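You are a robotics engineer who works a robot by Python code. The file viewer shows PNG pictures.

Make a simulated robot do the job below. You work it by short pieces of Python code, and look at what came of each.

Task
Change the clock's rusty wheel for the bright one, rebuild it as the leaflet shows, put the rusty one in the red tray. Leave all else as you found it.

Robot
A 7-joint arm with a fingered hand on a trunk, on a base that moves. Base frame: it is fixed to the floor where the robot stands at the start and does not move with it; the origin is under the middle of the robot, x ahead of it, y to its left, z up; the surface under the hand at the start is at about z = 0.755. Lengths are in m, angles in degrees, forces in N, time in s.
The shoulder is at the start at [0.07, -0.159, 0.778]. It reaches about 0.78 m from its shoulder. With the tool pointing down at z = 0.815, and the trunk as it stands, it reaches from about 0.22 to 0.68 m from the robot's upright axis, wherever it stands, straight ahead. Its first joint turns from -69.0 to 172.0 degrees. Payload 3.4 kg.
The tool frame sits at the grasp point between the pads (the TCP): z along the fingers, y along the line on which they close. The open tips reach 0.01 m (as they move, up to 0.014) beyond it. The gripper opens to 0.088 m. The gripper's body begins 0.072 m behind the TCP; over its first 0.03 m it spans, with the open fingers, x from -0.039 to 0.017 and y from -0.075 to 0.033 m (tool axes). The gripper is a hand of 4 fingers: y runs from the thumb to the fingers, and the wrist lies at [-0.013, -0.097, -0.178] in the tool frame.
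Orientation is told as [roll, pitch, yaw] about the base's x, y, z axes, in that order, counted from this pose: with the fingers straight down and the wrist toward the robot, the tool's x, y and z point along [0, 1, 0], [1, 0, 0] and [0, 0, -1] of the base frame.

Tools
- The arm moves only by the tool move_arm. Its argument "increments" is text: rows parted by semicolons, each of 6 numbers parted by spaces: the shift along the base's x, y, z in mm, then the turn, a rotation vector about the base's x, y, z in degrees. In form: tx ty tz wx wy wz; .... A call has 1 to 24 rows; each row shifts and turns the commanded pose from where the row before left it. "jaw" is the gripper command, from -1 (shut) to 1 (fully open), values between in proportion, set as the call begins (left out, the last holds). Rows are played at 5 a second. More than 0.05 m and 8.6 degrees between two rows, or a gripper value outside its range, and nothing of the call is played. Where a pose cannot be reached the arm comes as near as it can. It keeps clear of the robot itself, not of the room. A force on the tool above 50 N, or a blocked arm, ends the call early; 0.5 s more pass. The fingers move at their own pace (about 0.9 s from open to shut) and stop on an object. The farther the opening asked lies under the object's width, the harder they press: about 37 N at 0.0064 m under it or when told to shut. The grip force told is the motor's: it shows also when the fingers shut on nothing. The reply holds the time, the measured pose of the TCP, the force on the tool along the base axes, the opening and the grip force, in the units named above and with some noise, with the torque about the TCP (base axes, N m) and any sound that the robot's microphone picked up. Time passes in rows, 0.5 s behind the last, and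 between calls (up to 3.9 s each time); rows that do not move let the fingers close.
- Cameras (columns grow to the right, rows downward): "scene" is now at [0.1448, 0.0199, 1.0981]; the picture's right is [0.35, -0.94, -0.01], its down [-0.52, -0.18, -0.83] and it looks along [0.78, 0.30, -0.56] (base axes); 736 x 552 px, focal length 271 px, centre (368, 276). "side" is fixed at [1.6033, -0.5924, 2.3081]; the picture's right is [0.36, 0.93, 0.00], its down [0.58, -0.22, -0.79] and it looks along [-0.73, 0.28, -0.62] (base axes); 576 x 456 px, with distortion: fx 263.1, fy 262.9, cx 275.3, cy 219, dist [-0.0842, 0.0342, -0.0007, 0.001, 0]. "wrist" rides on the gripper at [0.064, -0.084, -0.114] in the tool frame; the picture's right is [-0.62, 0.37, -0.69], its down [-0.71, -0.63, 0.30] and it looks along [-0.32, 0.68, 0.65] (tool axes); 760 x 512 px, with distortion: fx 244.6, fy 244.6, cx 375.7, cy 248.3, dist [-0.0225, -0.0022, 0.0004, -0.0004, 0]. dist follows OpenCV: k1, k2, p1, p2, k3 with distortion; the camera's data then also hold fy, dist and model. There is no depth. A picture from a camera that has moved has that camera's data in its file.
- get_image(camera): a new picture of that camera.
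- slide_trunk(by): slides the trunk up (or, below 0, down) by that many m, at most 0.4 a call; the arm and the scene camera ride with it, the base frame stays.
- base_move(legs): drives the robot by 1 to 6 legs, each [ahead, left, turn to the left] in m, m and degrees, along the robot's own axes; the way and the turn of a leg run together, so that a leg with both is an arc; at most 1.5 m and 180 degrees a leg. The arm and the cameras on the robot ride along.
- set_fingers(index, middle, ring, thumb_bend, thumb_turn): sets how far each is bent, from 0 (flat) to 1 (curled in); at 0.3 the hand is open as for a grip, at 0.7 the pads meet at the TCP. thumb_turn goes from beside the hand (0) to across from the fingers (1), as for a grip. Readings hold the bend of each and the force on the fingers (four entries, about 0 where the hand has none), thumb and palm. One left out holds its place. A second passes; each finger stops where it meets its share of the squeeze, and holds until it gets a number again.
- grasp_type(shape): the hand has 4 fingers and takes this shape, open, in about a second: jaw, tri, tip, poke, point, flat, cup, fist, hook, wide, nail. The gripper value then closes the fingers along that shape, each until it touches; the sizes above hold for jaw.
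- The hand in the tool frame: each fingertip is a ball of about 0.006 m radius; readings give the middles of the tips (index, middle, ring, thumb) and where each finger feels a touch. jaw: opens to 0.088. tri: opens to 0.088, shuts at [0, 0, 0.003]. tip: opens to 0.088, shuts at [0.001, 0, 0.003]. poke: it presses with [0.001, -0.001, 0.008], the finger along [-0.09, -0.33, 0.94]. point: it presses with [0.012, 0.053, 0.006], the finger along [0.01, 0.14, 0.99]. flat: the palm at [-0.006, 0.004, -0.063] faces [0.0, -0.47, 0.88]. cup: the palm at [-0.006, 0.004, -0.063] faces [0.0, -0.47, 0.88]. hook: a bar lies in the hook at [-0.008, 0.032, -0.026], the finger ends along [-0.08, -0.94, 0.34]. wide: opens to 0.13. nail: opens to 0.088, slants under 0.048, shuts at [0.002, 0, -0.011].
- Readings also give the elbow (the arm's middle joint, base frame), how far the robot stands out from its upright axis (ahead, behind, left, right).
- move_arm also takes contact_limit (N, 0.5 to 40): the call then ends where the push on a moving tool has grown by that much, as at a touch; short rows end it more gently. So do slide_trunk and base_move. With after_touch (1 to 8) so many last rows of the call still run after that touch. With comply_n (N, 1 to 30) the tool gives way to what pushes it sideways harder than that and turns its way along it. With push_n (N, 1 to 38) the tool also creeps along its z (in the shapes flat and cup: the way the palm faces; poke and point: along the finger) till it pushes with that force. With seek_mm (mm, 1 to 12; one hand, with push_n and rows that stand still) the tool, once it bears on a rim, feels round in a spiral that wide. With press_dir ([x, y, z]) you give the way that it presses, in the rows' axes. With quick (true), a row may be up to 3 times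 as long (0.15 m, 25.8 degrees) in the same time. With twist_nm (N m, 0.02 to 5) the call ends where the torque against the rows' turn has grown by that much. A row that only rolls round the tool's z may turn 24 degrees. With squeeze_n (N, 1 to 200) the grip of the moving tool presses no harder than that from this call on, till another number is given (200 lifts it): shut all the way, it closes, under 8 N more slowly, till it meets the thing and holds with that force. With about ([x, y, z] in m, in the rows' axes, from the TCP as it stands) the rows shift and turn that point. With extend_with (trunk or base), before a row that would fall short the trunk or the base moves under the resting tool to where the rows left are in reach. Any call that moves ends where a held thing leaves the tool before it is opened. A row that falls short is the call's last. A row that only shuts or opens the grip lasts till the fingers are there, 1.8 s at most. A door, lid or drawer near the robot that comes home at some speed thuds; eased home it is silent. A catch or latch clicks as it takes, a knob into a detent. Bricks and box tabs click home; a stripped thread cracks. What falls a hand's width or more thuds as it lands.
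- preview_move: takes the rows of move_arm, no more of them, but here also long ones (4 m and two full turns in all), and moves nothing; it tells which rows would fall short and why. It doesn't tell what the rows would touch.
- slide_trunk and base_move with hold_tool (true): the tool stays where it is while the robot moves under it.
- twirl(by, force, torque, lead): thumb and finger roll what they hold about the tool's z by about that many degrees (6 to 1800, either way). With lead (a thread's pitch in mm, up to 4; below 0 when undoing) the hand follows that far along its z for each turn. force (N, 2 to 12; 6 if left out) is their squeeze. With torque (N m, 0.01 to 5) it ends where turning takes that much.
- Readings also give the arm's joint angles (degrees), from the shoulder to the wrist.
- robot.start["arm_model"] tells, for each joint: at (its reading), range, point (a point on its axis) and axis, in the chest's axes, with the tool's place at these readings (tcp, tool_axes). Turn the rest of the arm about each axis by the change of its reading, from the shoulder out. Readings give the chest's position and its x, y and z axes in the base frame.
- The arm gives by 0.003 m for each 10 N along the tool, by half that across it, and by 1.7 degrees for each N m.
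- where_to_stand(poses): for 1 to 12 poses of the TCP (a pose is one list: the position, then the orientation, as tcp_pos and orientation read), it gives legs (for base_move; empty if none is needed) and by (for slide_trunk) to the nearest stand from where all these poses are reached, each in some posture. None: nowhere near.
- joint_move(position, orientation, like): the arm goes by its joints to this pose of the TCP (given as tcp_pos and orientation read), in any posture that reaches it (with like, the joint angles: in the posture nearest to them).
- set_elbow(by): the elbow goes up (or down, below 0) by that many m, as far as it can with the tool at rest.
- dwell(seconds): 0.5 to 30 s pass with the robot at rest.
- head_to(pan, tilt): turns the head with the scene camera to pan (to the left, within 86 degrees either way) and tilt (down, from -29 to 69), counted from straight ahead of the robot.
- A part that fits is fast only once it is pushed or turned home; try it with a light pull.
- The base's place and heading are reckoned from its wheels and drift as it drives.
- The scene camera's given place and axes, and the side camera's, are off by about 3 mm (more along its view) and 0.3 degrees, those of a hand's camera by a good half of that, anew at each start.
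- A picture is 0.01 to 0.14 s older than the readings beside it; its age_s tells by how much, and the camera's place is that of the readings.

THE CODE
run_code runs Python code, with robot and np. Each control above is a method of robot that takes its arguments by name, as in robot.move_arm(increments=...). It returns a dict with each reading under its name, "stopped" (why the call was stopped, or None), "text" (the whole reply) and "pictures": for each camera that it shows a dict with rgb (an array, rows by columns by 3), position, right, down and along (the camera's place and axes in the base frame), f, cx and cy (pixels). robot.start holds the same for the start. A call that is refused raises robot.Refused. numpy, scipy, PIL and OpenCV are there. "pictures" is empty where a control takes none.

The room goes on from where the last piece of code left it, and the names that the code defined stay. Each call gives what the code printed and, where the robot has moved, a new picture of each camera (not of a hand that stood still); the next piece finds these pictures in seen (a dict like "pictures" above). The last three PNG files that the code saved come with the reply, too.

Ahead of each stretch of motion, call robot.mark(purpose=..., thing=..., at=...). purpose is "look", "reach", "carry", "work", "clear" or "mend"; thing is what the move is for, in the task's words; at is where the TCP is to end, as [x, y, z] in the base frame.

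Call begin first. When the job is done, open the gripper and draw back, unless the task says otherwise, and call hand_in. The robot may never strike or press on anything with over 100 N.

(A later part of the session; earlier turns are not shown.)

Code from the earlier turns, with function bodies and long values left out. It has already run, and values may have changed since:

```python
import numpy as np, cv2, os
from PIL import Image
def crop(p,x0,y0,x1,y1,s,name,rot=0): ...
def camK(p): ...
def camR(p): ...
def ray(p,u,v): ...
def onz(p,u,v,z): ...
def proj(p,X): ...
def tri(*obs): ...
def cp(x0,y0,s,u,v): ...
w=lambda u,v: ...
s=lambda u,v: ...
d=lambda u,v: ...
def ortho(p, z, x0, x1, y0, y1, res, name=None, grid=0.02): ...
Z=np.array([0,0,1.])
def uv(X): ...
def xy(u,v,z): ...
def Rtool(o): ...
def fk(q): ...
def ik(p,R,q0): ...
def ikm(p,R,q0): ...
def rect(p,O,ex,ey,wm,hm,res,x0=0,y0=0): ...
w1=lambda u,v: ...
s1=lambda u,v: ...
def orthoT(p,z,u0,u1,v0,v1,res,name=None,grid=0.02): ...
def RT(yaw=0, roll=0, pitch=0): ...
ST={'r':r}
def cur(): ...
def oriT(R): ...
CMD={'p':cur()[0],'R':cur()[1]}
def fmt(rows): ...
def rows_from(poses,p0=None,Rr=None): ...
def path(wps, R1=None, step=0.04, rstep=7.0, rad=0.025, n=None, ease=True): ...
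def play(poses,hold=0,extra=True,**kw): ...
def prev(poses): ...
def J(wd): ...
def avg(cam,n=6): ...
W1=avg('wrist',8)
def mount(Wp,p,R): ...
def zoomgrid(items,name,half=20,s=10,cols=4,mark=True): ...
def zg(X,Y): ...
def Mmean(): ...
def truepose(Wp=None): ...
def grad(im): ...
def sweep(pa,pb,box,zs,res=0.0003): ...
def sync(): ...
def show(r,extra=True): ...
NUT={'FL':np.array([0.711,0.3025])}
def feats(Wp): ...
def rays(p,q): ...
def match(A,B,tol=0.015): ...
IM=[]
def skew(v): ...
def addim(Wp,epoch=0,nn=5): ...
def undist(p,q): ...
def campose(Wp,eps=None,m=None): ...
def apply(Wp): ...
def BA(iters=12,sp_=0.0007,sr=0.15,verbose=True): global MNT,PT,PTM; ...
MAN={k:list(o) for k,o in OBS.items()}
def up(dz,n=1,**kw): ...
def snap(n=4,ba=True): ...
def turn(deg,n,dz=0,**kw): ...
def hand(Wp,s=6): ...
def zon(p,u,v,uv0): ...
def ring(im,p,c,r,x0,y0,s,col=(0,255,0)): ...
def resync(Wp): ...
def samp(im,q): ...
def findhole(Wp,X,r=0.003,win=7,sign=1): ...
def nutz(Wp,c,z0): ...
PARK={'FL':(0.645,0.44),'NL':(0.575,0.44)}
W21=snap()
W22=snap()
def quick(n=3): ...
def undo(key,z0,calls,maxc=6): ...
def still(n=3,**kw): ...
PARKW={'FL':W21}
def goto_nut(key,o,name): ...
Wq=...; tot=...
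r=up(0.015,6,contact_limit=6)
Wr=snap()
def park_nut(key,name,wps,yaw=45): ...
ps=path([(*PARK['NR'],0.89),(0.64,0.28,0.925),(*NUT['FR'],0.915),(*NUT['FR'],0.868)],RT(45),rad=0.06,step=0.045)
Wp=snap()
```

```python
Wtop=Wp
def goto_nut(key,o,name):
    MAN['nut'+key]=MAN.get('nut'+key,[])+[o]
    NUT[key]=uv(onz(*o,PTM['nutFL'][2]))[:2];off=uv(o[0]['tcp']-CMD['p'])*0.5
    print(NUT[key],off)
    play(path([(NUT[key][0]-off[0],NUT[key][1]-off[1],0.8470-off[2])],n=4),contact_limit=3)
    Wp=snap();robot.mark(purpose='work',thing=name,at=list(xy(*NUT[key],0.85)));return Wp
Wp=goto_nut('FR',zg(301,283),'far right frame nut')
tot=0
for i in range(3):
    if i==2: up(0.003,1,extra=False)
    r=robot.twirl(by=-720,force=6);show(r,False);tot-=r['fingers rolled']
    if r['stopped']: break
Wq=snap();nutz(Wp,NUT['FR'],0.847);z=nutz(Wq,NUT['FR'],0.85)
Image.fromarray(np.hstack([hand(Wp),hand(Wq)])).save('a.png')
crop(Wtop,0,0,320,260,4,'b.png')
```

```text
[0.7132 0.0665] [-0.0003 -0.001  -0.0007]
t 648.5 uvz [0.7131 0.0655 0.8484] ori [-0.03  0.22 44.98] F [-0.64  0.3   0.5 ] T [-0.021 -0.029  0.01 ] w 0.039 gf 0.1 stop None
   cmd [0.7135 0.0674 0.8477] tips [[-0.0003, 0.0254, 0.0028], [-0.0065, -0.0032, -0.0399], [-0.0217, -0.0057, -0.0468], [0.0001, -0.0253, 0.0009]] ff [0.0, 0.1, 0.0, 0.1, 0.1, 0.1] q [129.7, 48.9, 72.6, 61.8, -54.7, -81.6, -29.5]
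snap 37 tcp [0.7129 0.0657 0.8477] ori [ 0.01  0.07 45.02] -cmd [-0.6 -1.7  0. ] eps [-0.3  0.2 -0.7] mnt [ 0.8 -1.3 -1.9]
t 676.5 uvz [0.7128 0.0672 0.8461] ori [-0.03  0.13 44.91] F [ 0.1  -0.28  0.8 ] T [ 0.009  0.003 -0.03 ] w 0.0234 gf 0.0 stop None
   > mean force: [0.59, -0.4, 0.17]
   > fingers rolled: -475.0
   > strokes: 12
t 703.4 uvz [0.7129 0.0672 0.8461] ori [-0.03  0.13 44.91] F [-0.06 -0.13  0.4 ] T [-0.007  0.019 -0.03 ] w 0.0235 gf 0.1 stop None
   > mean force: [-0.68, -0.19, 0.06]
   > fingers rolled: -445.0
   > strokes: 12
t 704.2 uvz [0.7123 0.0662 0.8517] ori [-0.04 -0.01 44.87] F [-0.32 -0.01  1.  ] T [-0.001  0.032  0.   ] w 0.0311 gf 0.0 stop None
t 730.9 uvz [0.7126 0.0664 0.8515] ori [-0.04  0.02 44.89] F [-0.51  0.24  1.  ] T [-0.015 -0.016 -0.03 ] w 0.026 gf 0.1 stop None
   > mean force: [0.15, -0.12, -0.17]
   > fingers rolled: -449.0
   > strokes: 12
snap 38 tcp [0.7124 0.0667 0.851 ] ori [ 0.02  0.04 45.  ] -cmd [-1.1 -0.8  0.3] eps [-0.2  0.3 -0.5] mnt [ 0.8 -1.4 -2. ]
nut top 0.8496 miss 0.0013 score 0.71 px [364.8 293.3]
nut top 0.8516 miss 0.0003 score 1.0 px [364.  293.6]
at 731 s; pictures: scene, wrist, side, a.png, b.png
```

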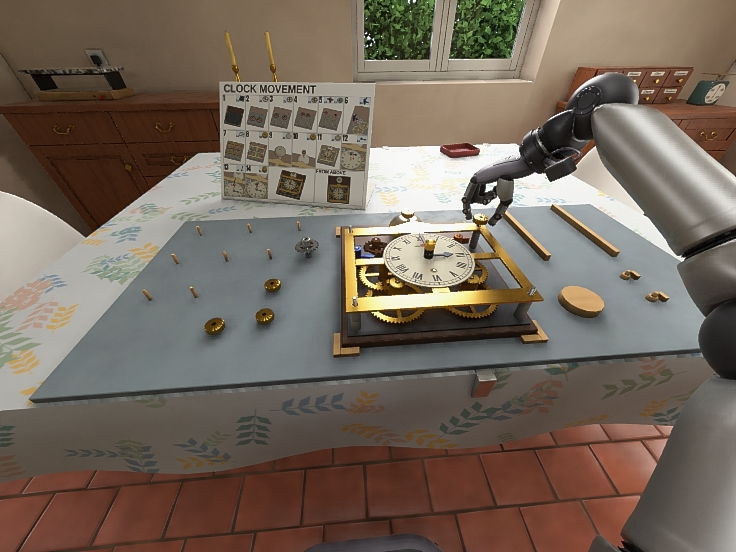

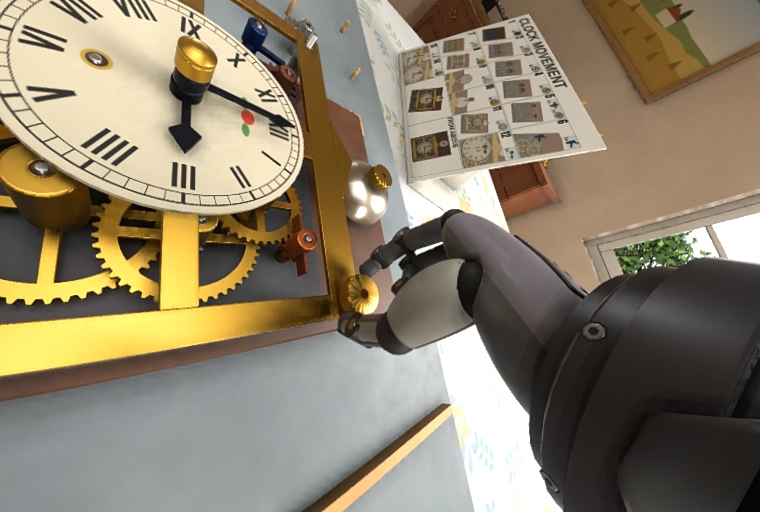

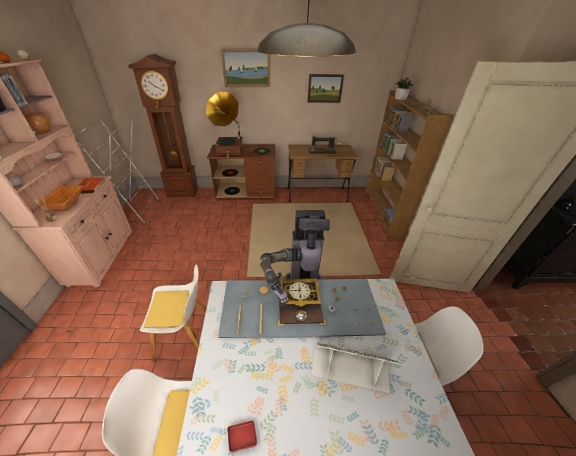

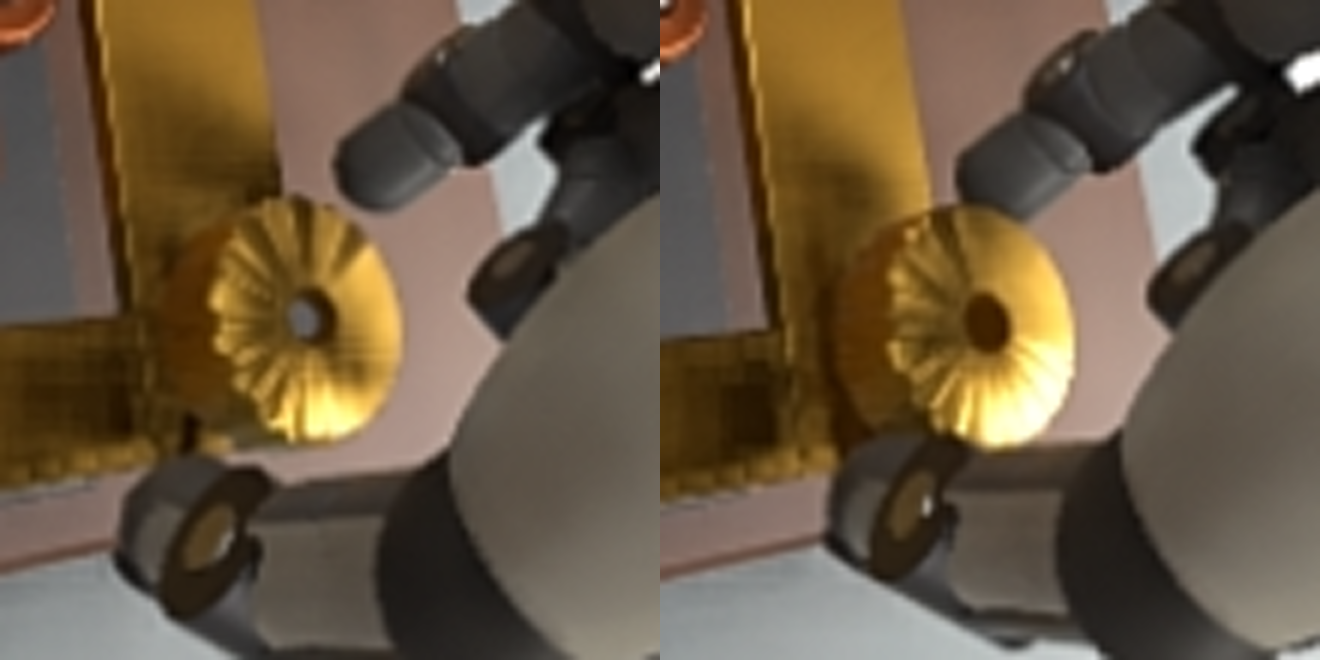

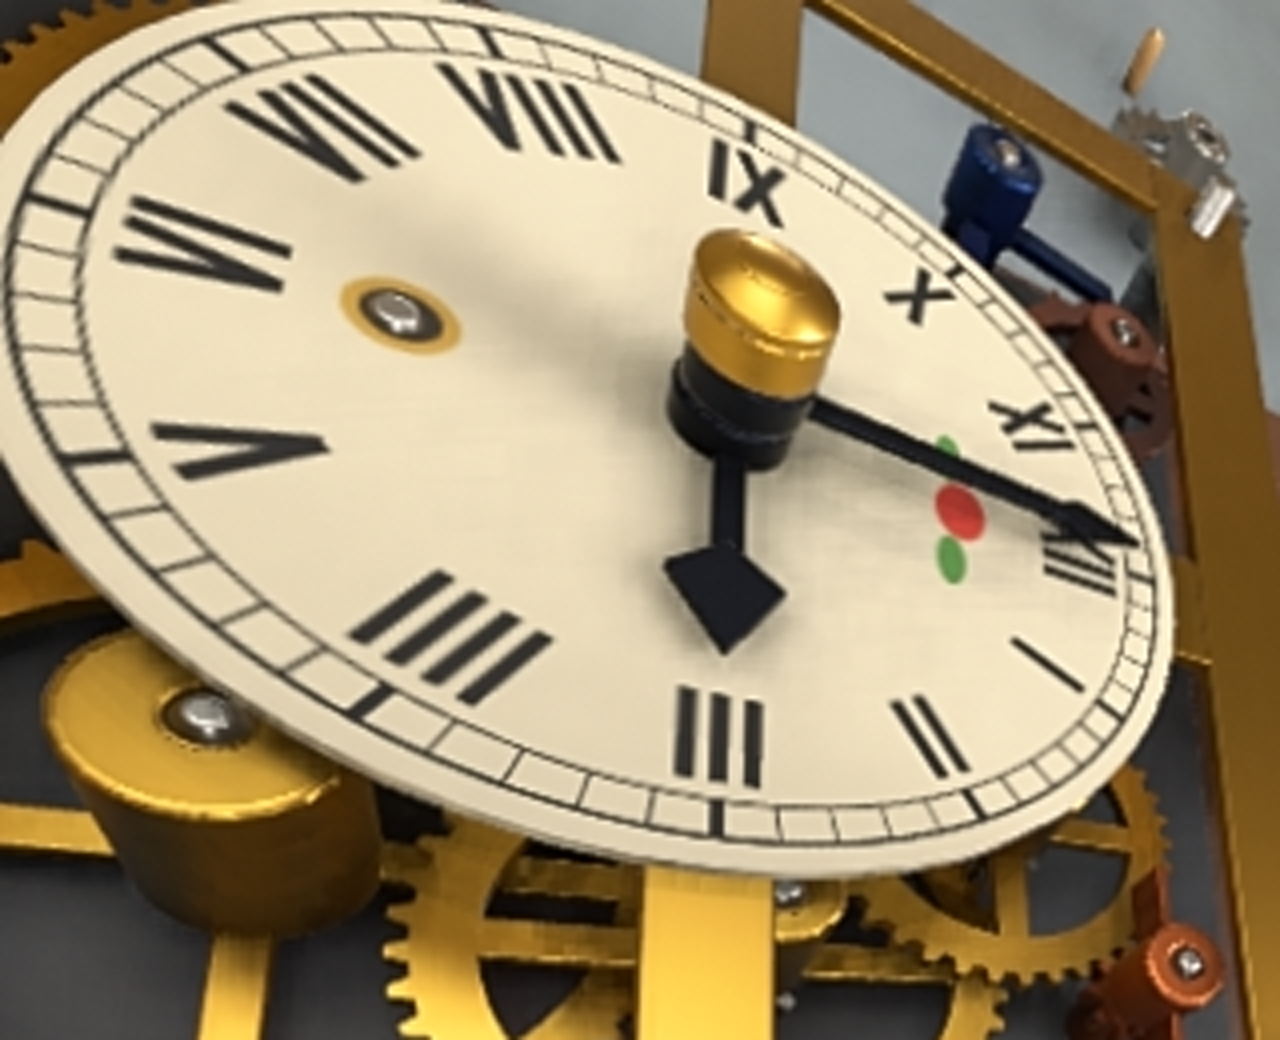

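```python
Wside=Wq
still(3,jaw=-1,squeeze_n=12)
r=up(0.014,6,contact_limit=6)
Wr=snap();nutz(Wr,NUT['FR'],0.865)
assert not r['stopped'] and r['grip_width']>0.015
park_nut('FR','far right frame nut',[(0.713,0.067,0.915),(0.67,0.30,0.915)])
def cyl(Wp,c,rs,half=45,s=7):
    q=proj(Wp,xy(c[0],c[1],np.mean([z for r_,z in rs])))[0];x0,y0=int(q[0])-half,int(q[1])-half
    im=cv2.copyMakeBorder(Wp['rgb'],200,200,200,200,cv2.BORDER_CONSTANT)[y0+200:y0+200+2*half,x0+200:x0+200+2*half]
    im=cv2.resize(im,None,fx=s,fy=s,interpolation=cv2.INTER_CUBIC)
    for r_,z in rs: ring(im,Wp,xy(c[0],c[1],z),r_,x0,y0,s)
    return im
CAP=np.array([0.623,0.1845]);rs=[(0.008,0.8385),(0.008,0.858),(0.008,0.869)]
Image.fromarray(np.vstack([np.hstack([cyl(Wx,CAP,rs) for Wx in (Wside,W22)]),np.hstack([cyl(Wx,CAP,rs) for Wx in (IM[28],W1)])])).save('a.png')
```

```text
t 732.5 uvz [0.7122 0.066  0.8514] ori [-0.03  0.02 44.89] F [-1.64 -1.65 -0.8 ] T [-0.003  0.009 -0.03 ] w 0.0195 gf 12.1 stop None
   cmd [0.7135 0.0674 0.8507] tips [[0.0001, 0.0157, 0.0035], [-0.0067, -0.0029, -0.0471], [-0.0204, -0.006, -0.0523], [-0.0009, -0.0149, 0.0023]] ff [10.2, 0.0, 0.0, 0.0, 11.7, 0.0] q [130.1, 48.6, 72.5, 61.5, -54.5, -82.0, -29.4]
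   > mean force: [-0.69, -0.43, 0.18]
   > touch: [[-0.0001, 0.0131, 0.0033], -, -, [-0.0013, -0.0108, 0.0014]]
t 734.2 uvz [0.7122 0.0663 0.8639] ori [ 0.03  0.09 44.92] F [-0.73  0.27 -0.5 ] T [ 0.013 -0.006  0.02 ] w 0.0189 gf 11.6 stop None
   cmd [0.7135 0.0674 0.8647] tips [[0.0001, 0.0157, 0.0035], [-0.0065, -0.0008, -0.0484], [-0.0205, -0.0045, -0.0552], [0.0008, -0.0148, 0.0016]] ff [11.1, 0.0, 0.0, 0.0, 11.1, 0.0] q [130.8, 46.7, 72.7, 57.9, -53.8, -84.0, -30.2]
   > touch: [[0.0001, 0.013, 0.0025], -, -, [-0.0003, -0.0111, 0.0021]]
snap 39 tcp [0.7127 0.0659 0.8644] ori [ 0.02  0.01 44.97] -cmd [-0.8 -1.6 -0.3] eps [ 0.5 -0.4  0.4] mnt [ 0.8 -1.4 -1.9]
nut top 0.8665 miss 0.0 score 1.0 px [365.  291.5]
every row is in reach
fingertips at the last pose, as now bent (base frame): [[0.779, 0.273, 0.782], [0.767, 0.259, 0.834], [0.77, 0.245, 0.84], [0.751, 0.26, 0.783]]
t 738.6 uvz [0.6277 0.5094 0.7861] ori [-0.08 -0.03 45.02] F [ 0.2  -0.25 -1.2 ] T [-0.025 -0.02  -0.02 ] w 0.0187 gf 11.9 stop None
   > touch: [[0.0013, 0.0123, 0.0031], -, -, [0.0006, -0.0112, 0.0032]]
t 740.0 uvz [0.6289 0.51   0.7779] ori [-0.02  0.09 44.95] F [-0.14  0.38  0.3 ] T [-0.027 -0.042  0.   ] w 0.0188 gf 12.5 stop stopped in row 4: the force on the tool changed by as much as was asked; the commanded pose now lies on the row's line, as far along as the tool got
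   > touch: [[0.0017, 0.013, 0.0023], -, -, [0.0006, -0.0107, 0.0023]]
   > stopped in row 4: the force on the tool changed by as much as was asked; the commanded pose now lies on the row's line, as far along as the tool got
snap 40 tcp [0.6297 0.5101 0.7786] ori [-0.03  0.04 44.95] -cmd [0.8 0.1 0.7] eps [0.8 0.1 0.7] mnt [ 0.8 -1.3 -2. ]
t 742.1 uvz [0.6291 0.5087 0.7787] ori [-0.06  0.09 45.  ] F [-0.09 -0.35 -0.9 ] T [0.009 0.003 0.   ] w 0.0379 gf 0.0 stop None
   > mean force: [0.08, -0.01, 0.19]
at 742 s; pictures: scene, wrist, side, a.png
```

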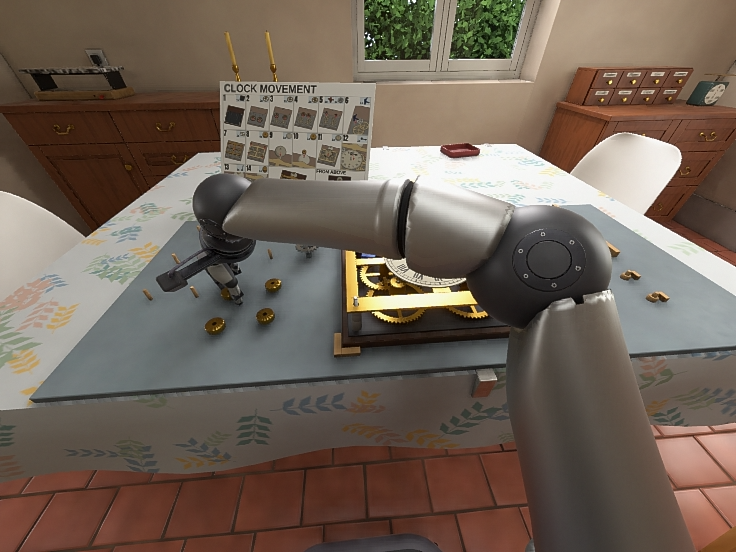

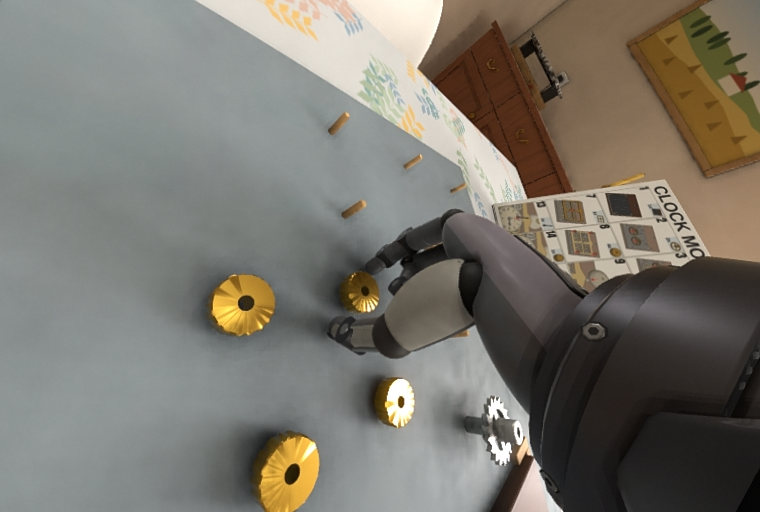

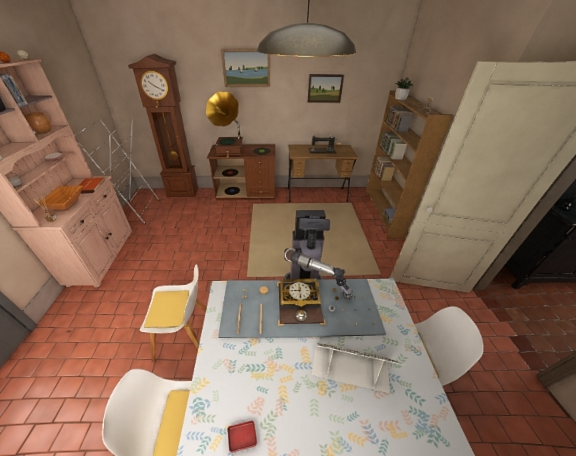

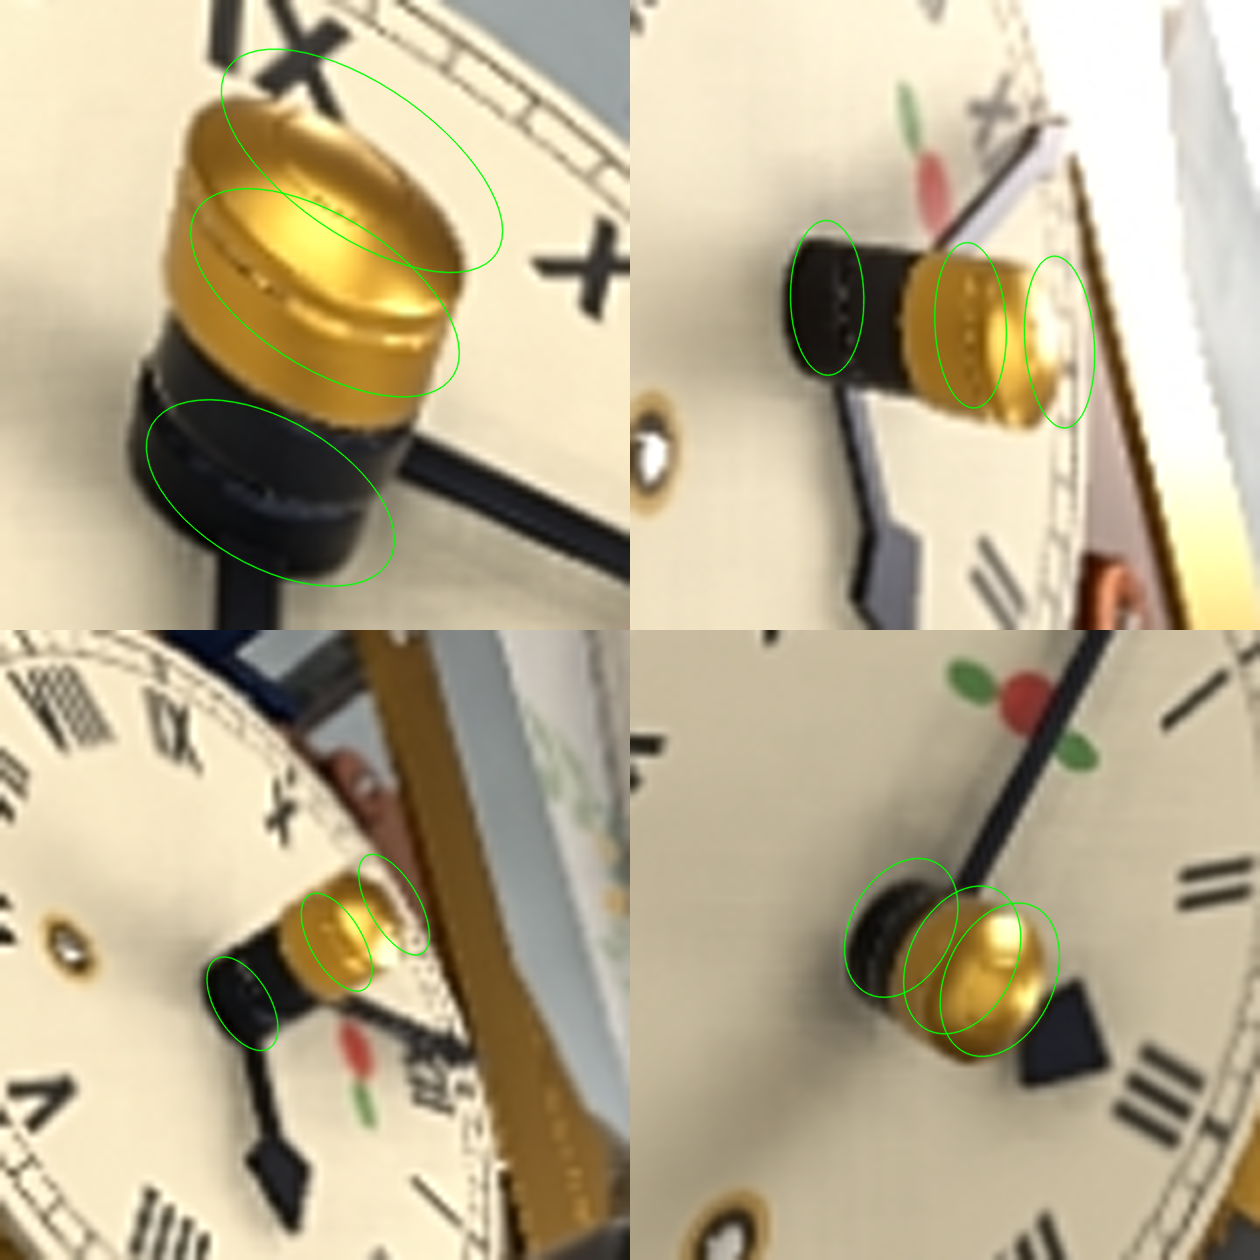

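```python
CAP=np.array([0.622,0.1845]);rs=[(0.007,0.838),(0.007,0.846),(0.008,0.8545),(0.008,0.8645)]
Image.fromarray(np.vstack([np.hstack([cyl(Wx,CAP,rs) for Wx in (Wside,W22)]),np.hstack([cyl(Wx,CAP,rs) for Wx in (IM[28],W1)])])).save('a.png')
a=orthoT(IM[28],0.777,0.48,0.96,-0.33,0.1,0.0007,grid=0.04);b=orthoT(W1,0.777,0.48,0.96,-0.33,0.1,0.0007,grid=0.04)
Image.fromarray(np.hstack([a,b])).save('b.png')
print('elbow',uv(ST['r']['elbow']))
p_save=dict(CMD)
for yaw in (30,20,10,0):
    rows=rows_from([(xy(0.629,0.509,0.9),RT(45)),(xy(0.622,0.1845,0.9),RT(45)),(xy(0.622,0.1845,0.853),RT(45)),(xy(0.622,0.1845,0.9),RT(45)),(xy(0.775,-0.145,0.89),RT(yaw)),(xy(0.775,-0.145,0.795),RT(yaw))])
    print(yaw,robot.preview_move(increments=fmt(rows))['text'])
```

```text
elbow [0.4341 0.1703 0.9629]
30 would fall short: row 5, 6 (row 5: the arm is stretched; short by 0.124 m and 5.0 degrees; no clear posture reaches the last pose from here; it does with the base 0.071 m ahead and -0.071 to the left; with extend_with the robot looks for a place from which the rows are in reach)
fingertips at the last pose, as now bent (base frame): [[0.705, -0.395, 0.792], [0.679, -0.407, 0.835], [0.678, -0.422, 0.842], [0.655, -0.404, 0.792]]
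20 would fall short: row 5, 6 (row 5: the arm is stretched; short by 0.108 m and 7.0 degrees; the last pose is in reach with the trunk moved by 0.2 m; with extend_with the robot looks for a place from which the rows are in reach)
fingertips at the last pose, as now bent (base frame): [[0.705, -0.4, 0.792], [0.677, -0.407, 0.835], [0.674, -0.421, 0.842], [0.654, -0.4, 0.792]]
10 would fall short: row 5, 6 (row 5: the arm is stretched; short by 0.093 m and 8.0 degrees; the last pose is in reach with the trunk moved by 0.1 m; with extend_with the robot looks for a place from which the rows are in reach)
fingertips at the last pose, as now bent (base frame): [[0.705, -0.404, 0.792], [0.676, -0.406, 0.835], [0.671, -0.42, 0.842], [0.655, -0.395, 0.792]]
0 would fall short: row 5, 6 (row 5: the arm is stretched; short by 0.079 m and 10.0 degrees; the last pose is in reach with the trunk moved by 0.05 m; with extend_with the robot looks for a place from which the rows are in reach)
fingertips at the last pose, as now bent (base frame): [[0.704, -0.408, 0.792], [0.675, -0.405, 0.835], [0.668, -0.418, 0.842], [0.656, -0.391, 0.792]]
at 742 s; pictures: scene, wrist, side, a.png, b.png
```

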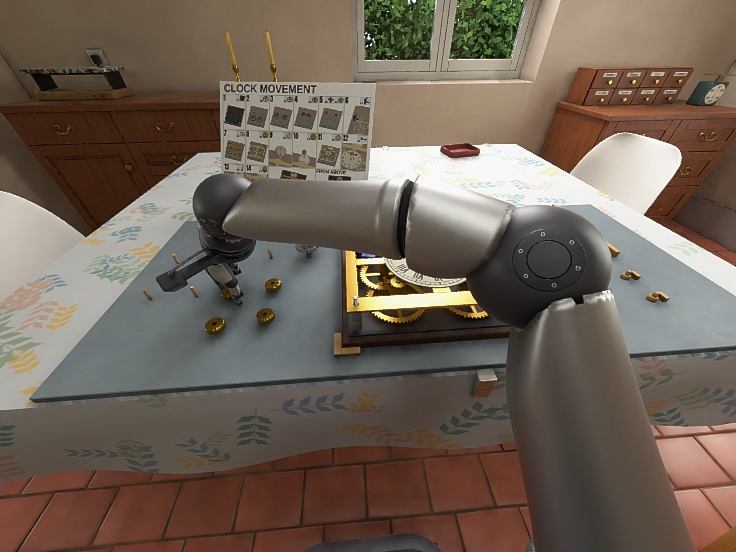

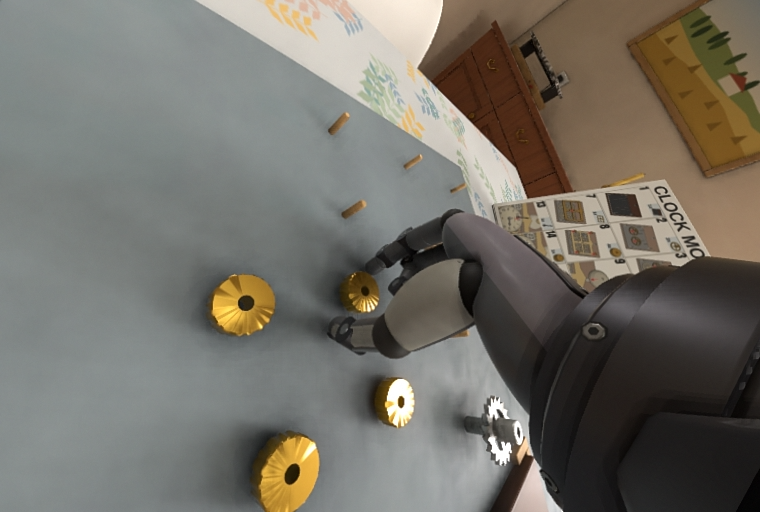

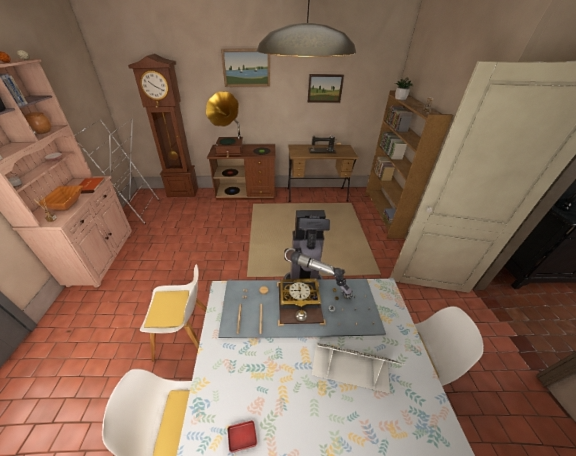

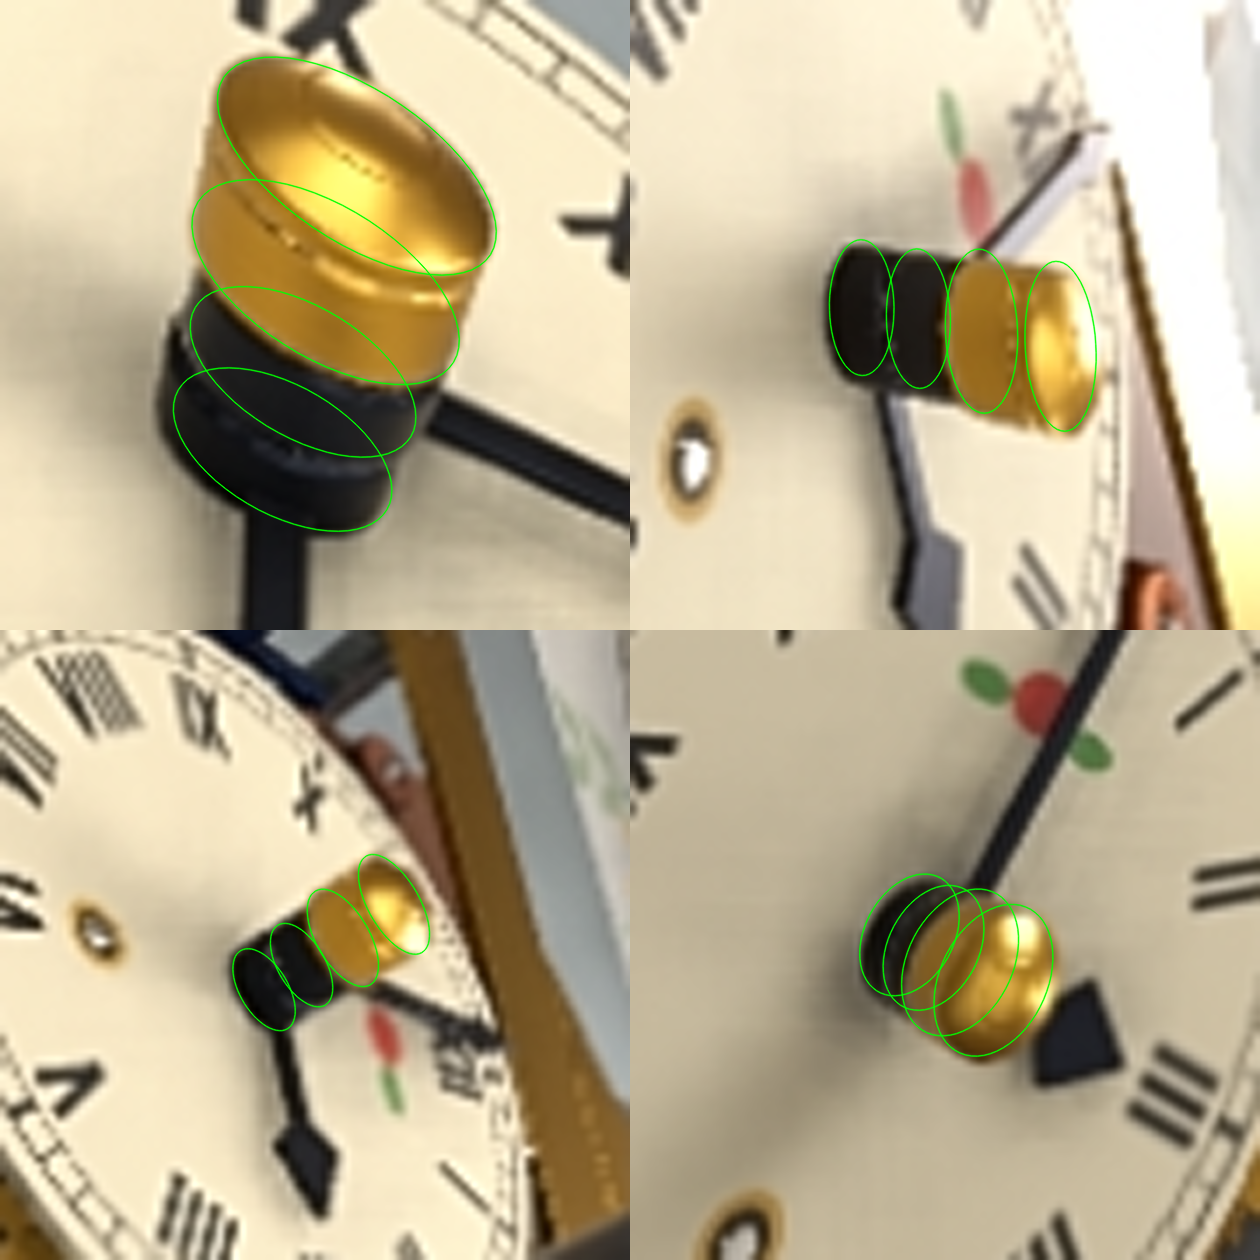

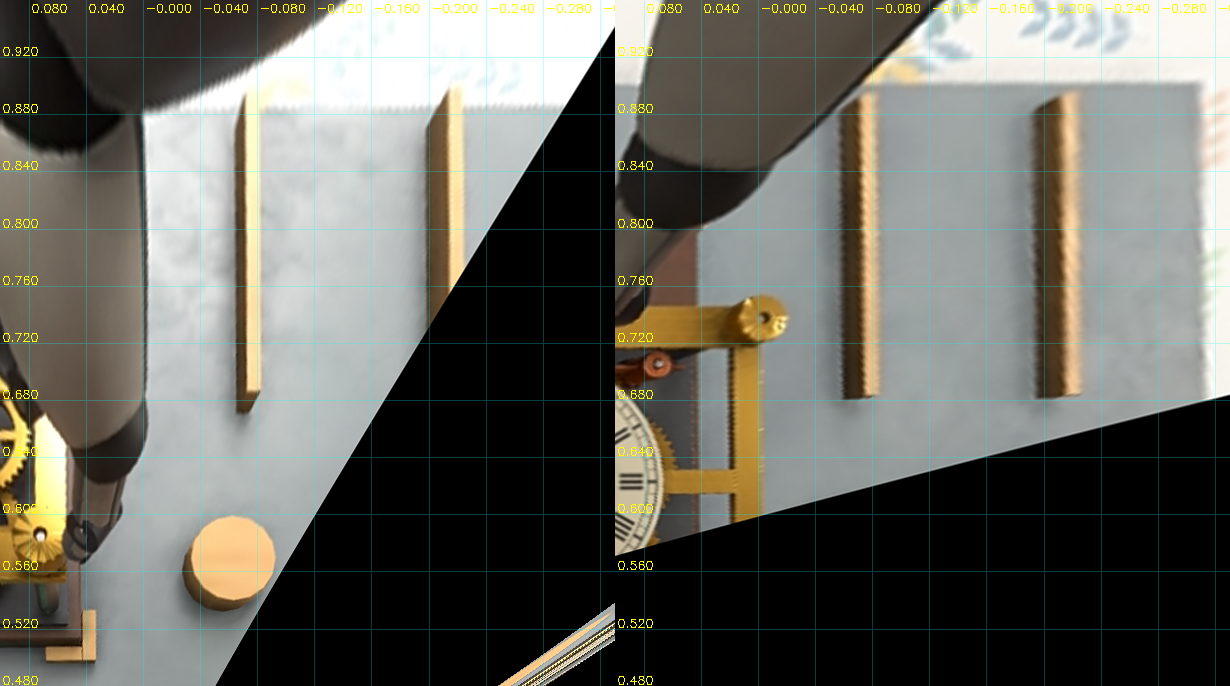

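```python
Wnuts=snap()
r=robot.slide_trunk(by=0.2);CMD['p']=CMD['p']+Z*0.2;show(r)
for yaw,uu in ((25,0.77),(15,0.77),(10,0.775),(5,0.78)):
    rows=rows_from([(xy(0.622,0.1845,0.9),RT(45)),(xy(0.622,0.1845,0.853),RT(45)),(xy(0.622,0.1845,0.88),RT(45)),(xy(0.70,0.0,0.88),RT(30)),(xy(uu,-0.145,0.878),RT(yaw)),(xy(uu,-0.145,0.80),RT(yaw))])
    print(yaw,robot.preview_move(increments=fmt(rows))['text'])
Wup=snap()
```

```text
snap 41 tcp [0.6295 0.5098 0.778 ] ori [-0.    0.06 44.95] -cmd [ 0.6 -0.2  0.1] eps [ 0.4  1.1 -0.7] mnt [ 0.8 -1.3 -1.9]
t 745.1 uvz [0.6305 0.5092 0.977 ] ori [-0.06  0.15 45.02] F [ 0.52 -0.56 -0.2 ] T [0.009 0.035 0.01 ] w 0.0379 gf 0.0 stop None
   cmd [0.6289 0.51   0.9779] tips [[-0.0003, 0.025, 0.0019], [-0.0069, -0.0026, -0.0405], [-0.0215, -0.0064, -0.0471], [0.0009, -0.0261, 0.0032]] ff [0.0, 0.1, 0.1, 0.1, 0.1, 0.1] q [133.5, 1.2, 68.8, 77.8, -59.7, -50.6, 27.9]
25 would fall short: row 5, 6 (row 5: the arm is stretched; short by 0.012 m and 0.0 degrees; no clear posture reaches the last pose from here; it does with the base 0.1 m ahead and 0.0 to the left; it does with the tool turned by [-19.0, -23.0, 0.0] degrees about the base axes; with extend_with the robot looks for a place from which the rows are in reach)
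fingertips at the last pose, as now bent (base frame): [[0.701, -0.396, 0.797], [0.673, -0.406, 0.84], [0.672, -0.42, 0.847], [0.65, -0.401, 0.797]]
15 every row is in reach
fingertips at the last pose, as now bent (base frame): [[0.701, -0.401, 0.797], [0.672, -0.405, 0.84], [0.668, -0.419, 0.847], [0.65, -0.396, 0.797]]
10 every row is in reach
fingertips at the last pose, as now bent (base frame): [[0.705, -0.404, 0.797], [0.676, -0.407, 0.84], [0.671, -0.42, 0.847], [0.655, -0.396, 0.797]]
5 every row is in reach
fingertips at the last pose, as now bent (base frame): [[0.709, -0.408, 0.797], [0.68, -0.408, 0.84], [0.674, -0.421, 0.847], [0.66, -0.395, 0.797]]
snap 42 tcp [0.6303 0.5091 0.9774] ori [-0.03  0.1  44.95] -cmd [ 1.3 -0.9 -0.5] eps [-0.2 -0.1  0.3] mnt [ 0.8 -1.3 -1.9]
at 745 s; pictures: scene, wrist, side
```

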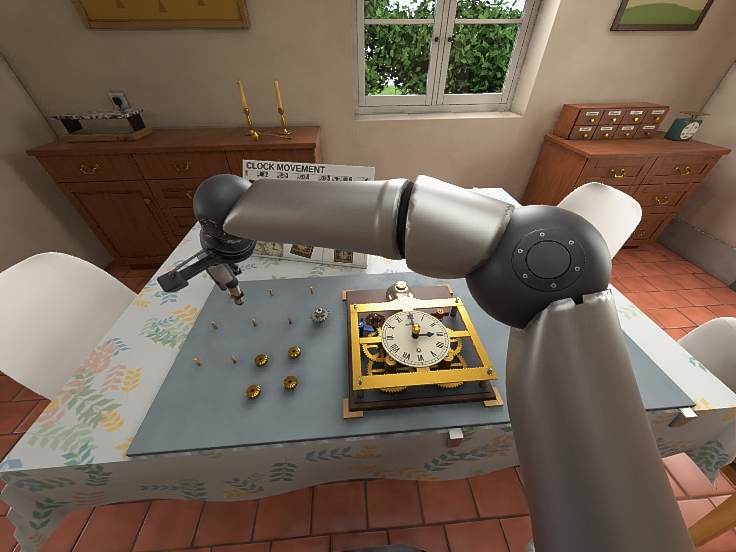

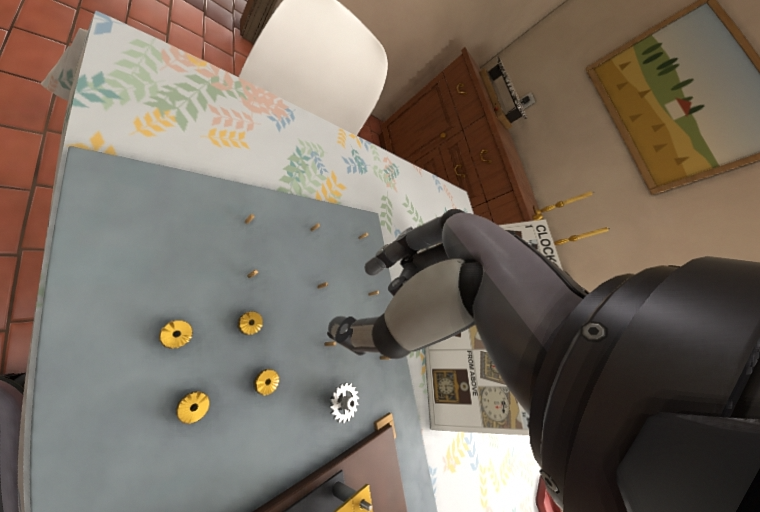

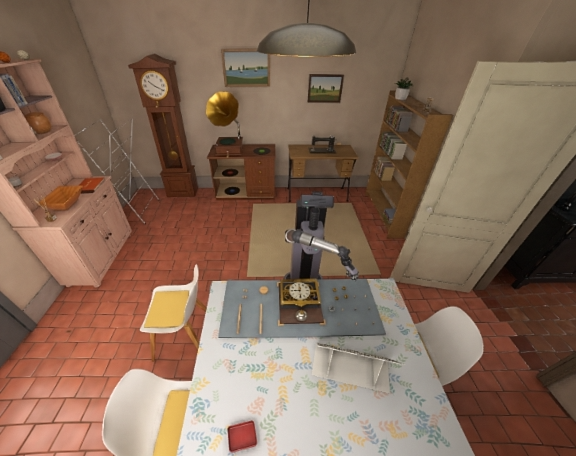

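```python
robot.mark(purpose='reach',thing='clock frame with dial',at=list(xy(*CAP,0.853)))
ps=path([(0.622,0.1845,0.94),(0.622,0.1845,0.882)],RT(45),rad=0.05);prev(ps)
play(ps,jaw=J(0.032));print(uv(ST['r']['elbow']))
Wp=snap()
off=uv(Wp['tcp']-CMD['p'])*0.6
play(path([(CAP[0]-off[0],CAP[1]-off[1],0.853-off[2])],n=5),contact_limit=3)
Wc0=snap()
Image.fromarray(np.hstack([cyl(Wx,CAP,rs,half=50) for Wx in (Wp,Wc0)])).save('a.png')
```

```text
every row is in reach
fingertips at the last pose, as now bent (base frame): [[0.671, -0.028, 0.879], [0.648, -0.046, 0.922], [0.652, -0.06, 0.929], [0.625, -0.049, 0.879]]
t 748.2 uvz [0.6218 0.1821 0.8811] ori [ 0.02 -0.17 44.87] F [-0.3  -0.64  0.3 ] T [-0.031 -0.032 -0.03 ] w 0.0345 gf 0.0 stop None
   cmd [0.622  0.1845 0.882 ] tips [[0.0006, 0.0217, 0.0025], [-0.0073, -0.0026, -0.0401], [-0.0215, -0.0064, -0.0471], [-0.0004, -0.0224, 0.0027]] ff [0.0, 0.1, 0.0, 0.0, 0.1, 0.1] q [136.8, 62.7, 51.3, 116.5, -71.7, -48.3, 2.2]
[ 0.3391 -0.0869  1.0729]
snap 43 tcp [0.6219 0.182  0.8814] ori [ 0.11 -0.2  44.95] -cmd [-0.1 -2.5 -0.6] eps [ 0.1 -0.1  0.3] mnt [ 0.7 -1.2 -1.9]
t 749.9 uvz [0.6239 0.1856 0.8532] ori [ 0.11 -0.21 44.99] F [-0.07  0.19 -1.1 ] T [-0.006 -0.013 -0.02 ] w 0.0345 gf 0.3 stop None
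   cmd [0.6221 0.186  0.8533] tips [[0.0006, 0.0217, 0.0025], [-0.0073, -0.0026, -0.0401], [-0.0215, -0.0064, -0.0471], [-0.0004, -0.0224, 0.0027]] ff [0.1, 0.0, 0.0, 0.1, 0.0, 0.1] q [134.5, 62.2, 48.8, 117.6, -75.2, -44.1, 3.5]
snap 44 tcp [0.6231 0.1845 0.8537] ori [ 0.13 -0.18 44.95] -cmd [ 1.  -1.6  0.4] eps [-0.9 -1.2  0.5] mnt [ 0.7 -1.2 -1.9]
at 750 s; pictures: scene, wrist, side, a.png
```

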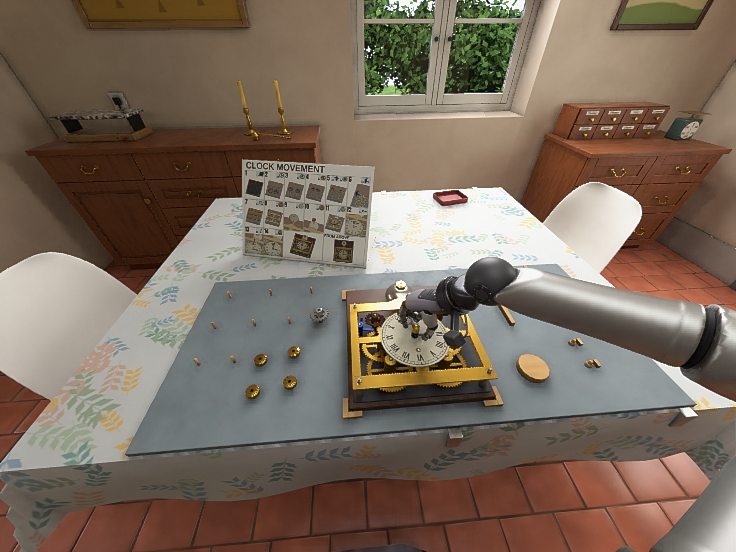

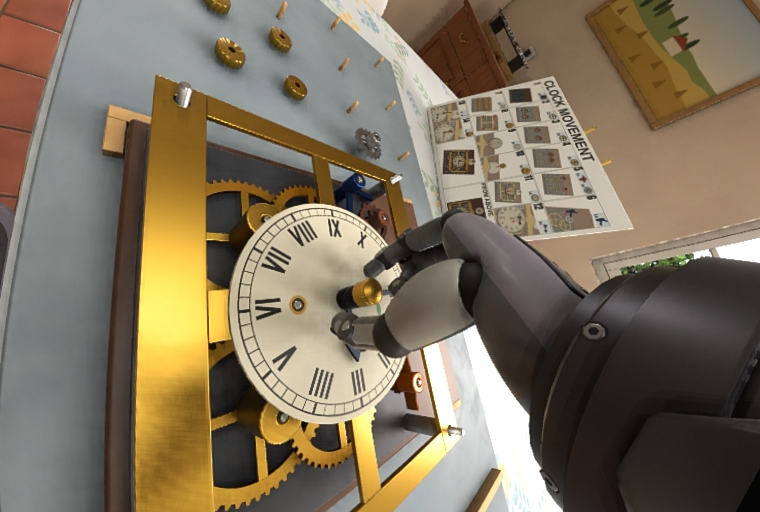

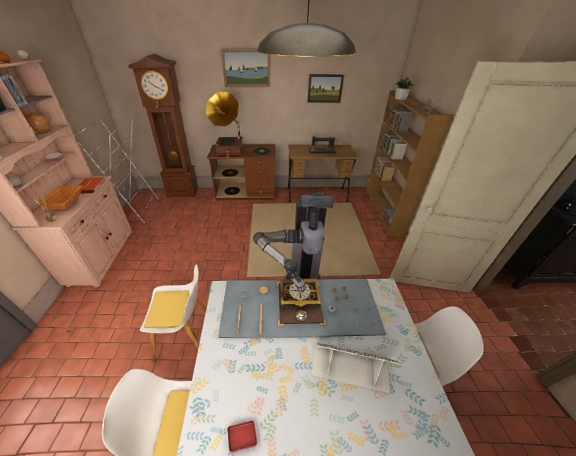

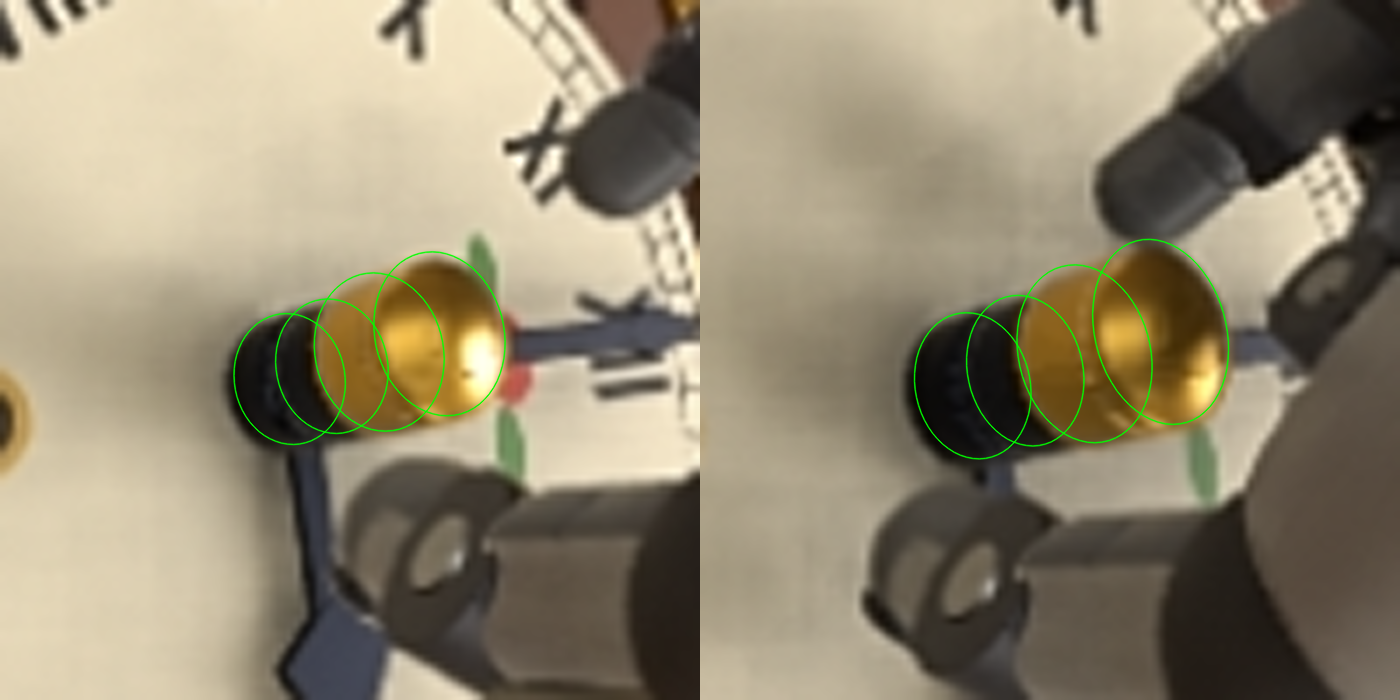

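```python
still(4,jaw=-1,squeeze_n=22)
Wc1=snap()
robot.mark(purpose='carry',thing='clock frame with dial',at=list(xy(0.775,-0.145,0.80)))
r=up(0.005,4,hold=3,contact_limit=7)
Wc2=snap()
def both(A,B,box,s,name):
    x0,y0,x1,y1=box
    Image.fromarray(np.hstack([cv2.resize(P_['rgb'][y0:y1,x0:x1],None,fx=s,fy=s,interpolation=cv2.INTER_CUBIC) for P_ in (A,B)])).save(name)
both(Wc1,Wc2,(130,60,480,460),2,'a.png');both(Wc1,Wc2,(310,240,420,350),6,'b.png')
```

```text
t 753.3 uvz [0.6241 0.1858 0.853 ] ori [ 0.1  -0.21 44.98] F [-0.9  -0.75 -0.4 ] T [0.003 0.022 0.   ] w 0.008 gf 22.2 stop None
   cmd [0.6221 0.186  0.8533] tips [[0.0009, 0.0086, 0.0027], [-0.0067, -0.0021, -0.049], [-0.021, -0.0042, -0.0557], [-0.0004, -0.0105, 0.0018]] ff [19.0, 0.1, 0.0, 0.1, 20.7, 0.1] q [134.4, 62.0, 48.8, 117.5, -75.2, -44.0, 3.6]
   > mean force: [-0.35, -0.21, -0.02]
   > touch: [[0.0016, 0.0052, 0.0034], -, -, [-0.0004, -0.0082, 0.0023]]
snap 45 tcp [0.6233 0.1845 0.8531] ori [ 0.11 -0.2  44.95] -cmd [ 1.2 -1.5 -0.2] eps [-0.8 -1.3  0.1] mnt [ 0.7 -1.2 -1.8]
t 754.9 uvz [0.6237 0.1849 0.8587] ori [ 0.05 -0.25 44.93] F [-0.41 -1.21  0.3 ] T [ 0.026 -0.012  0.02 ] w 0.008 gf 22.5 stop None
   cmd [0.6221 0.186  0.8583] tips [[0.0006, 0.0062, 0.0026], [-0.0067, -0.0021, -0.049], [-0.021, -0.0042, -0.0557], [-0.0004, -0.0105, 0.0018]] ff [19.5, 0.1, 0.1, 0.1, 20.9, 0.0] q [134.9, 61.9, 49.2, 117.3, -74.5, -44.5, 3.5]
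   > mean force: [-1.66, -1.18, -0.76]
   > touch: [[0.0013, 0.0055, 0.0036], -, -, [-0.0005, -0.0079, 0.0017]]
   > heard: pop
snap 46 tcp [0.6237 0.1851 0.8586] ori [ 0.09 -0.28 44.95] -cmd [ 1.7 -0.9  0.2] eps [ 0.1  0.2 -0.2] mnt [ 0.7 -1.2 -1.8]
at 755 s; pictures: scene, wrist, side, a.png, b.png
```

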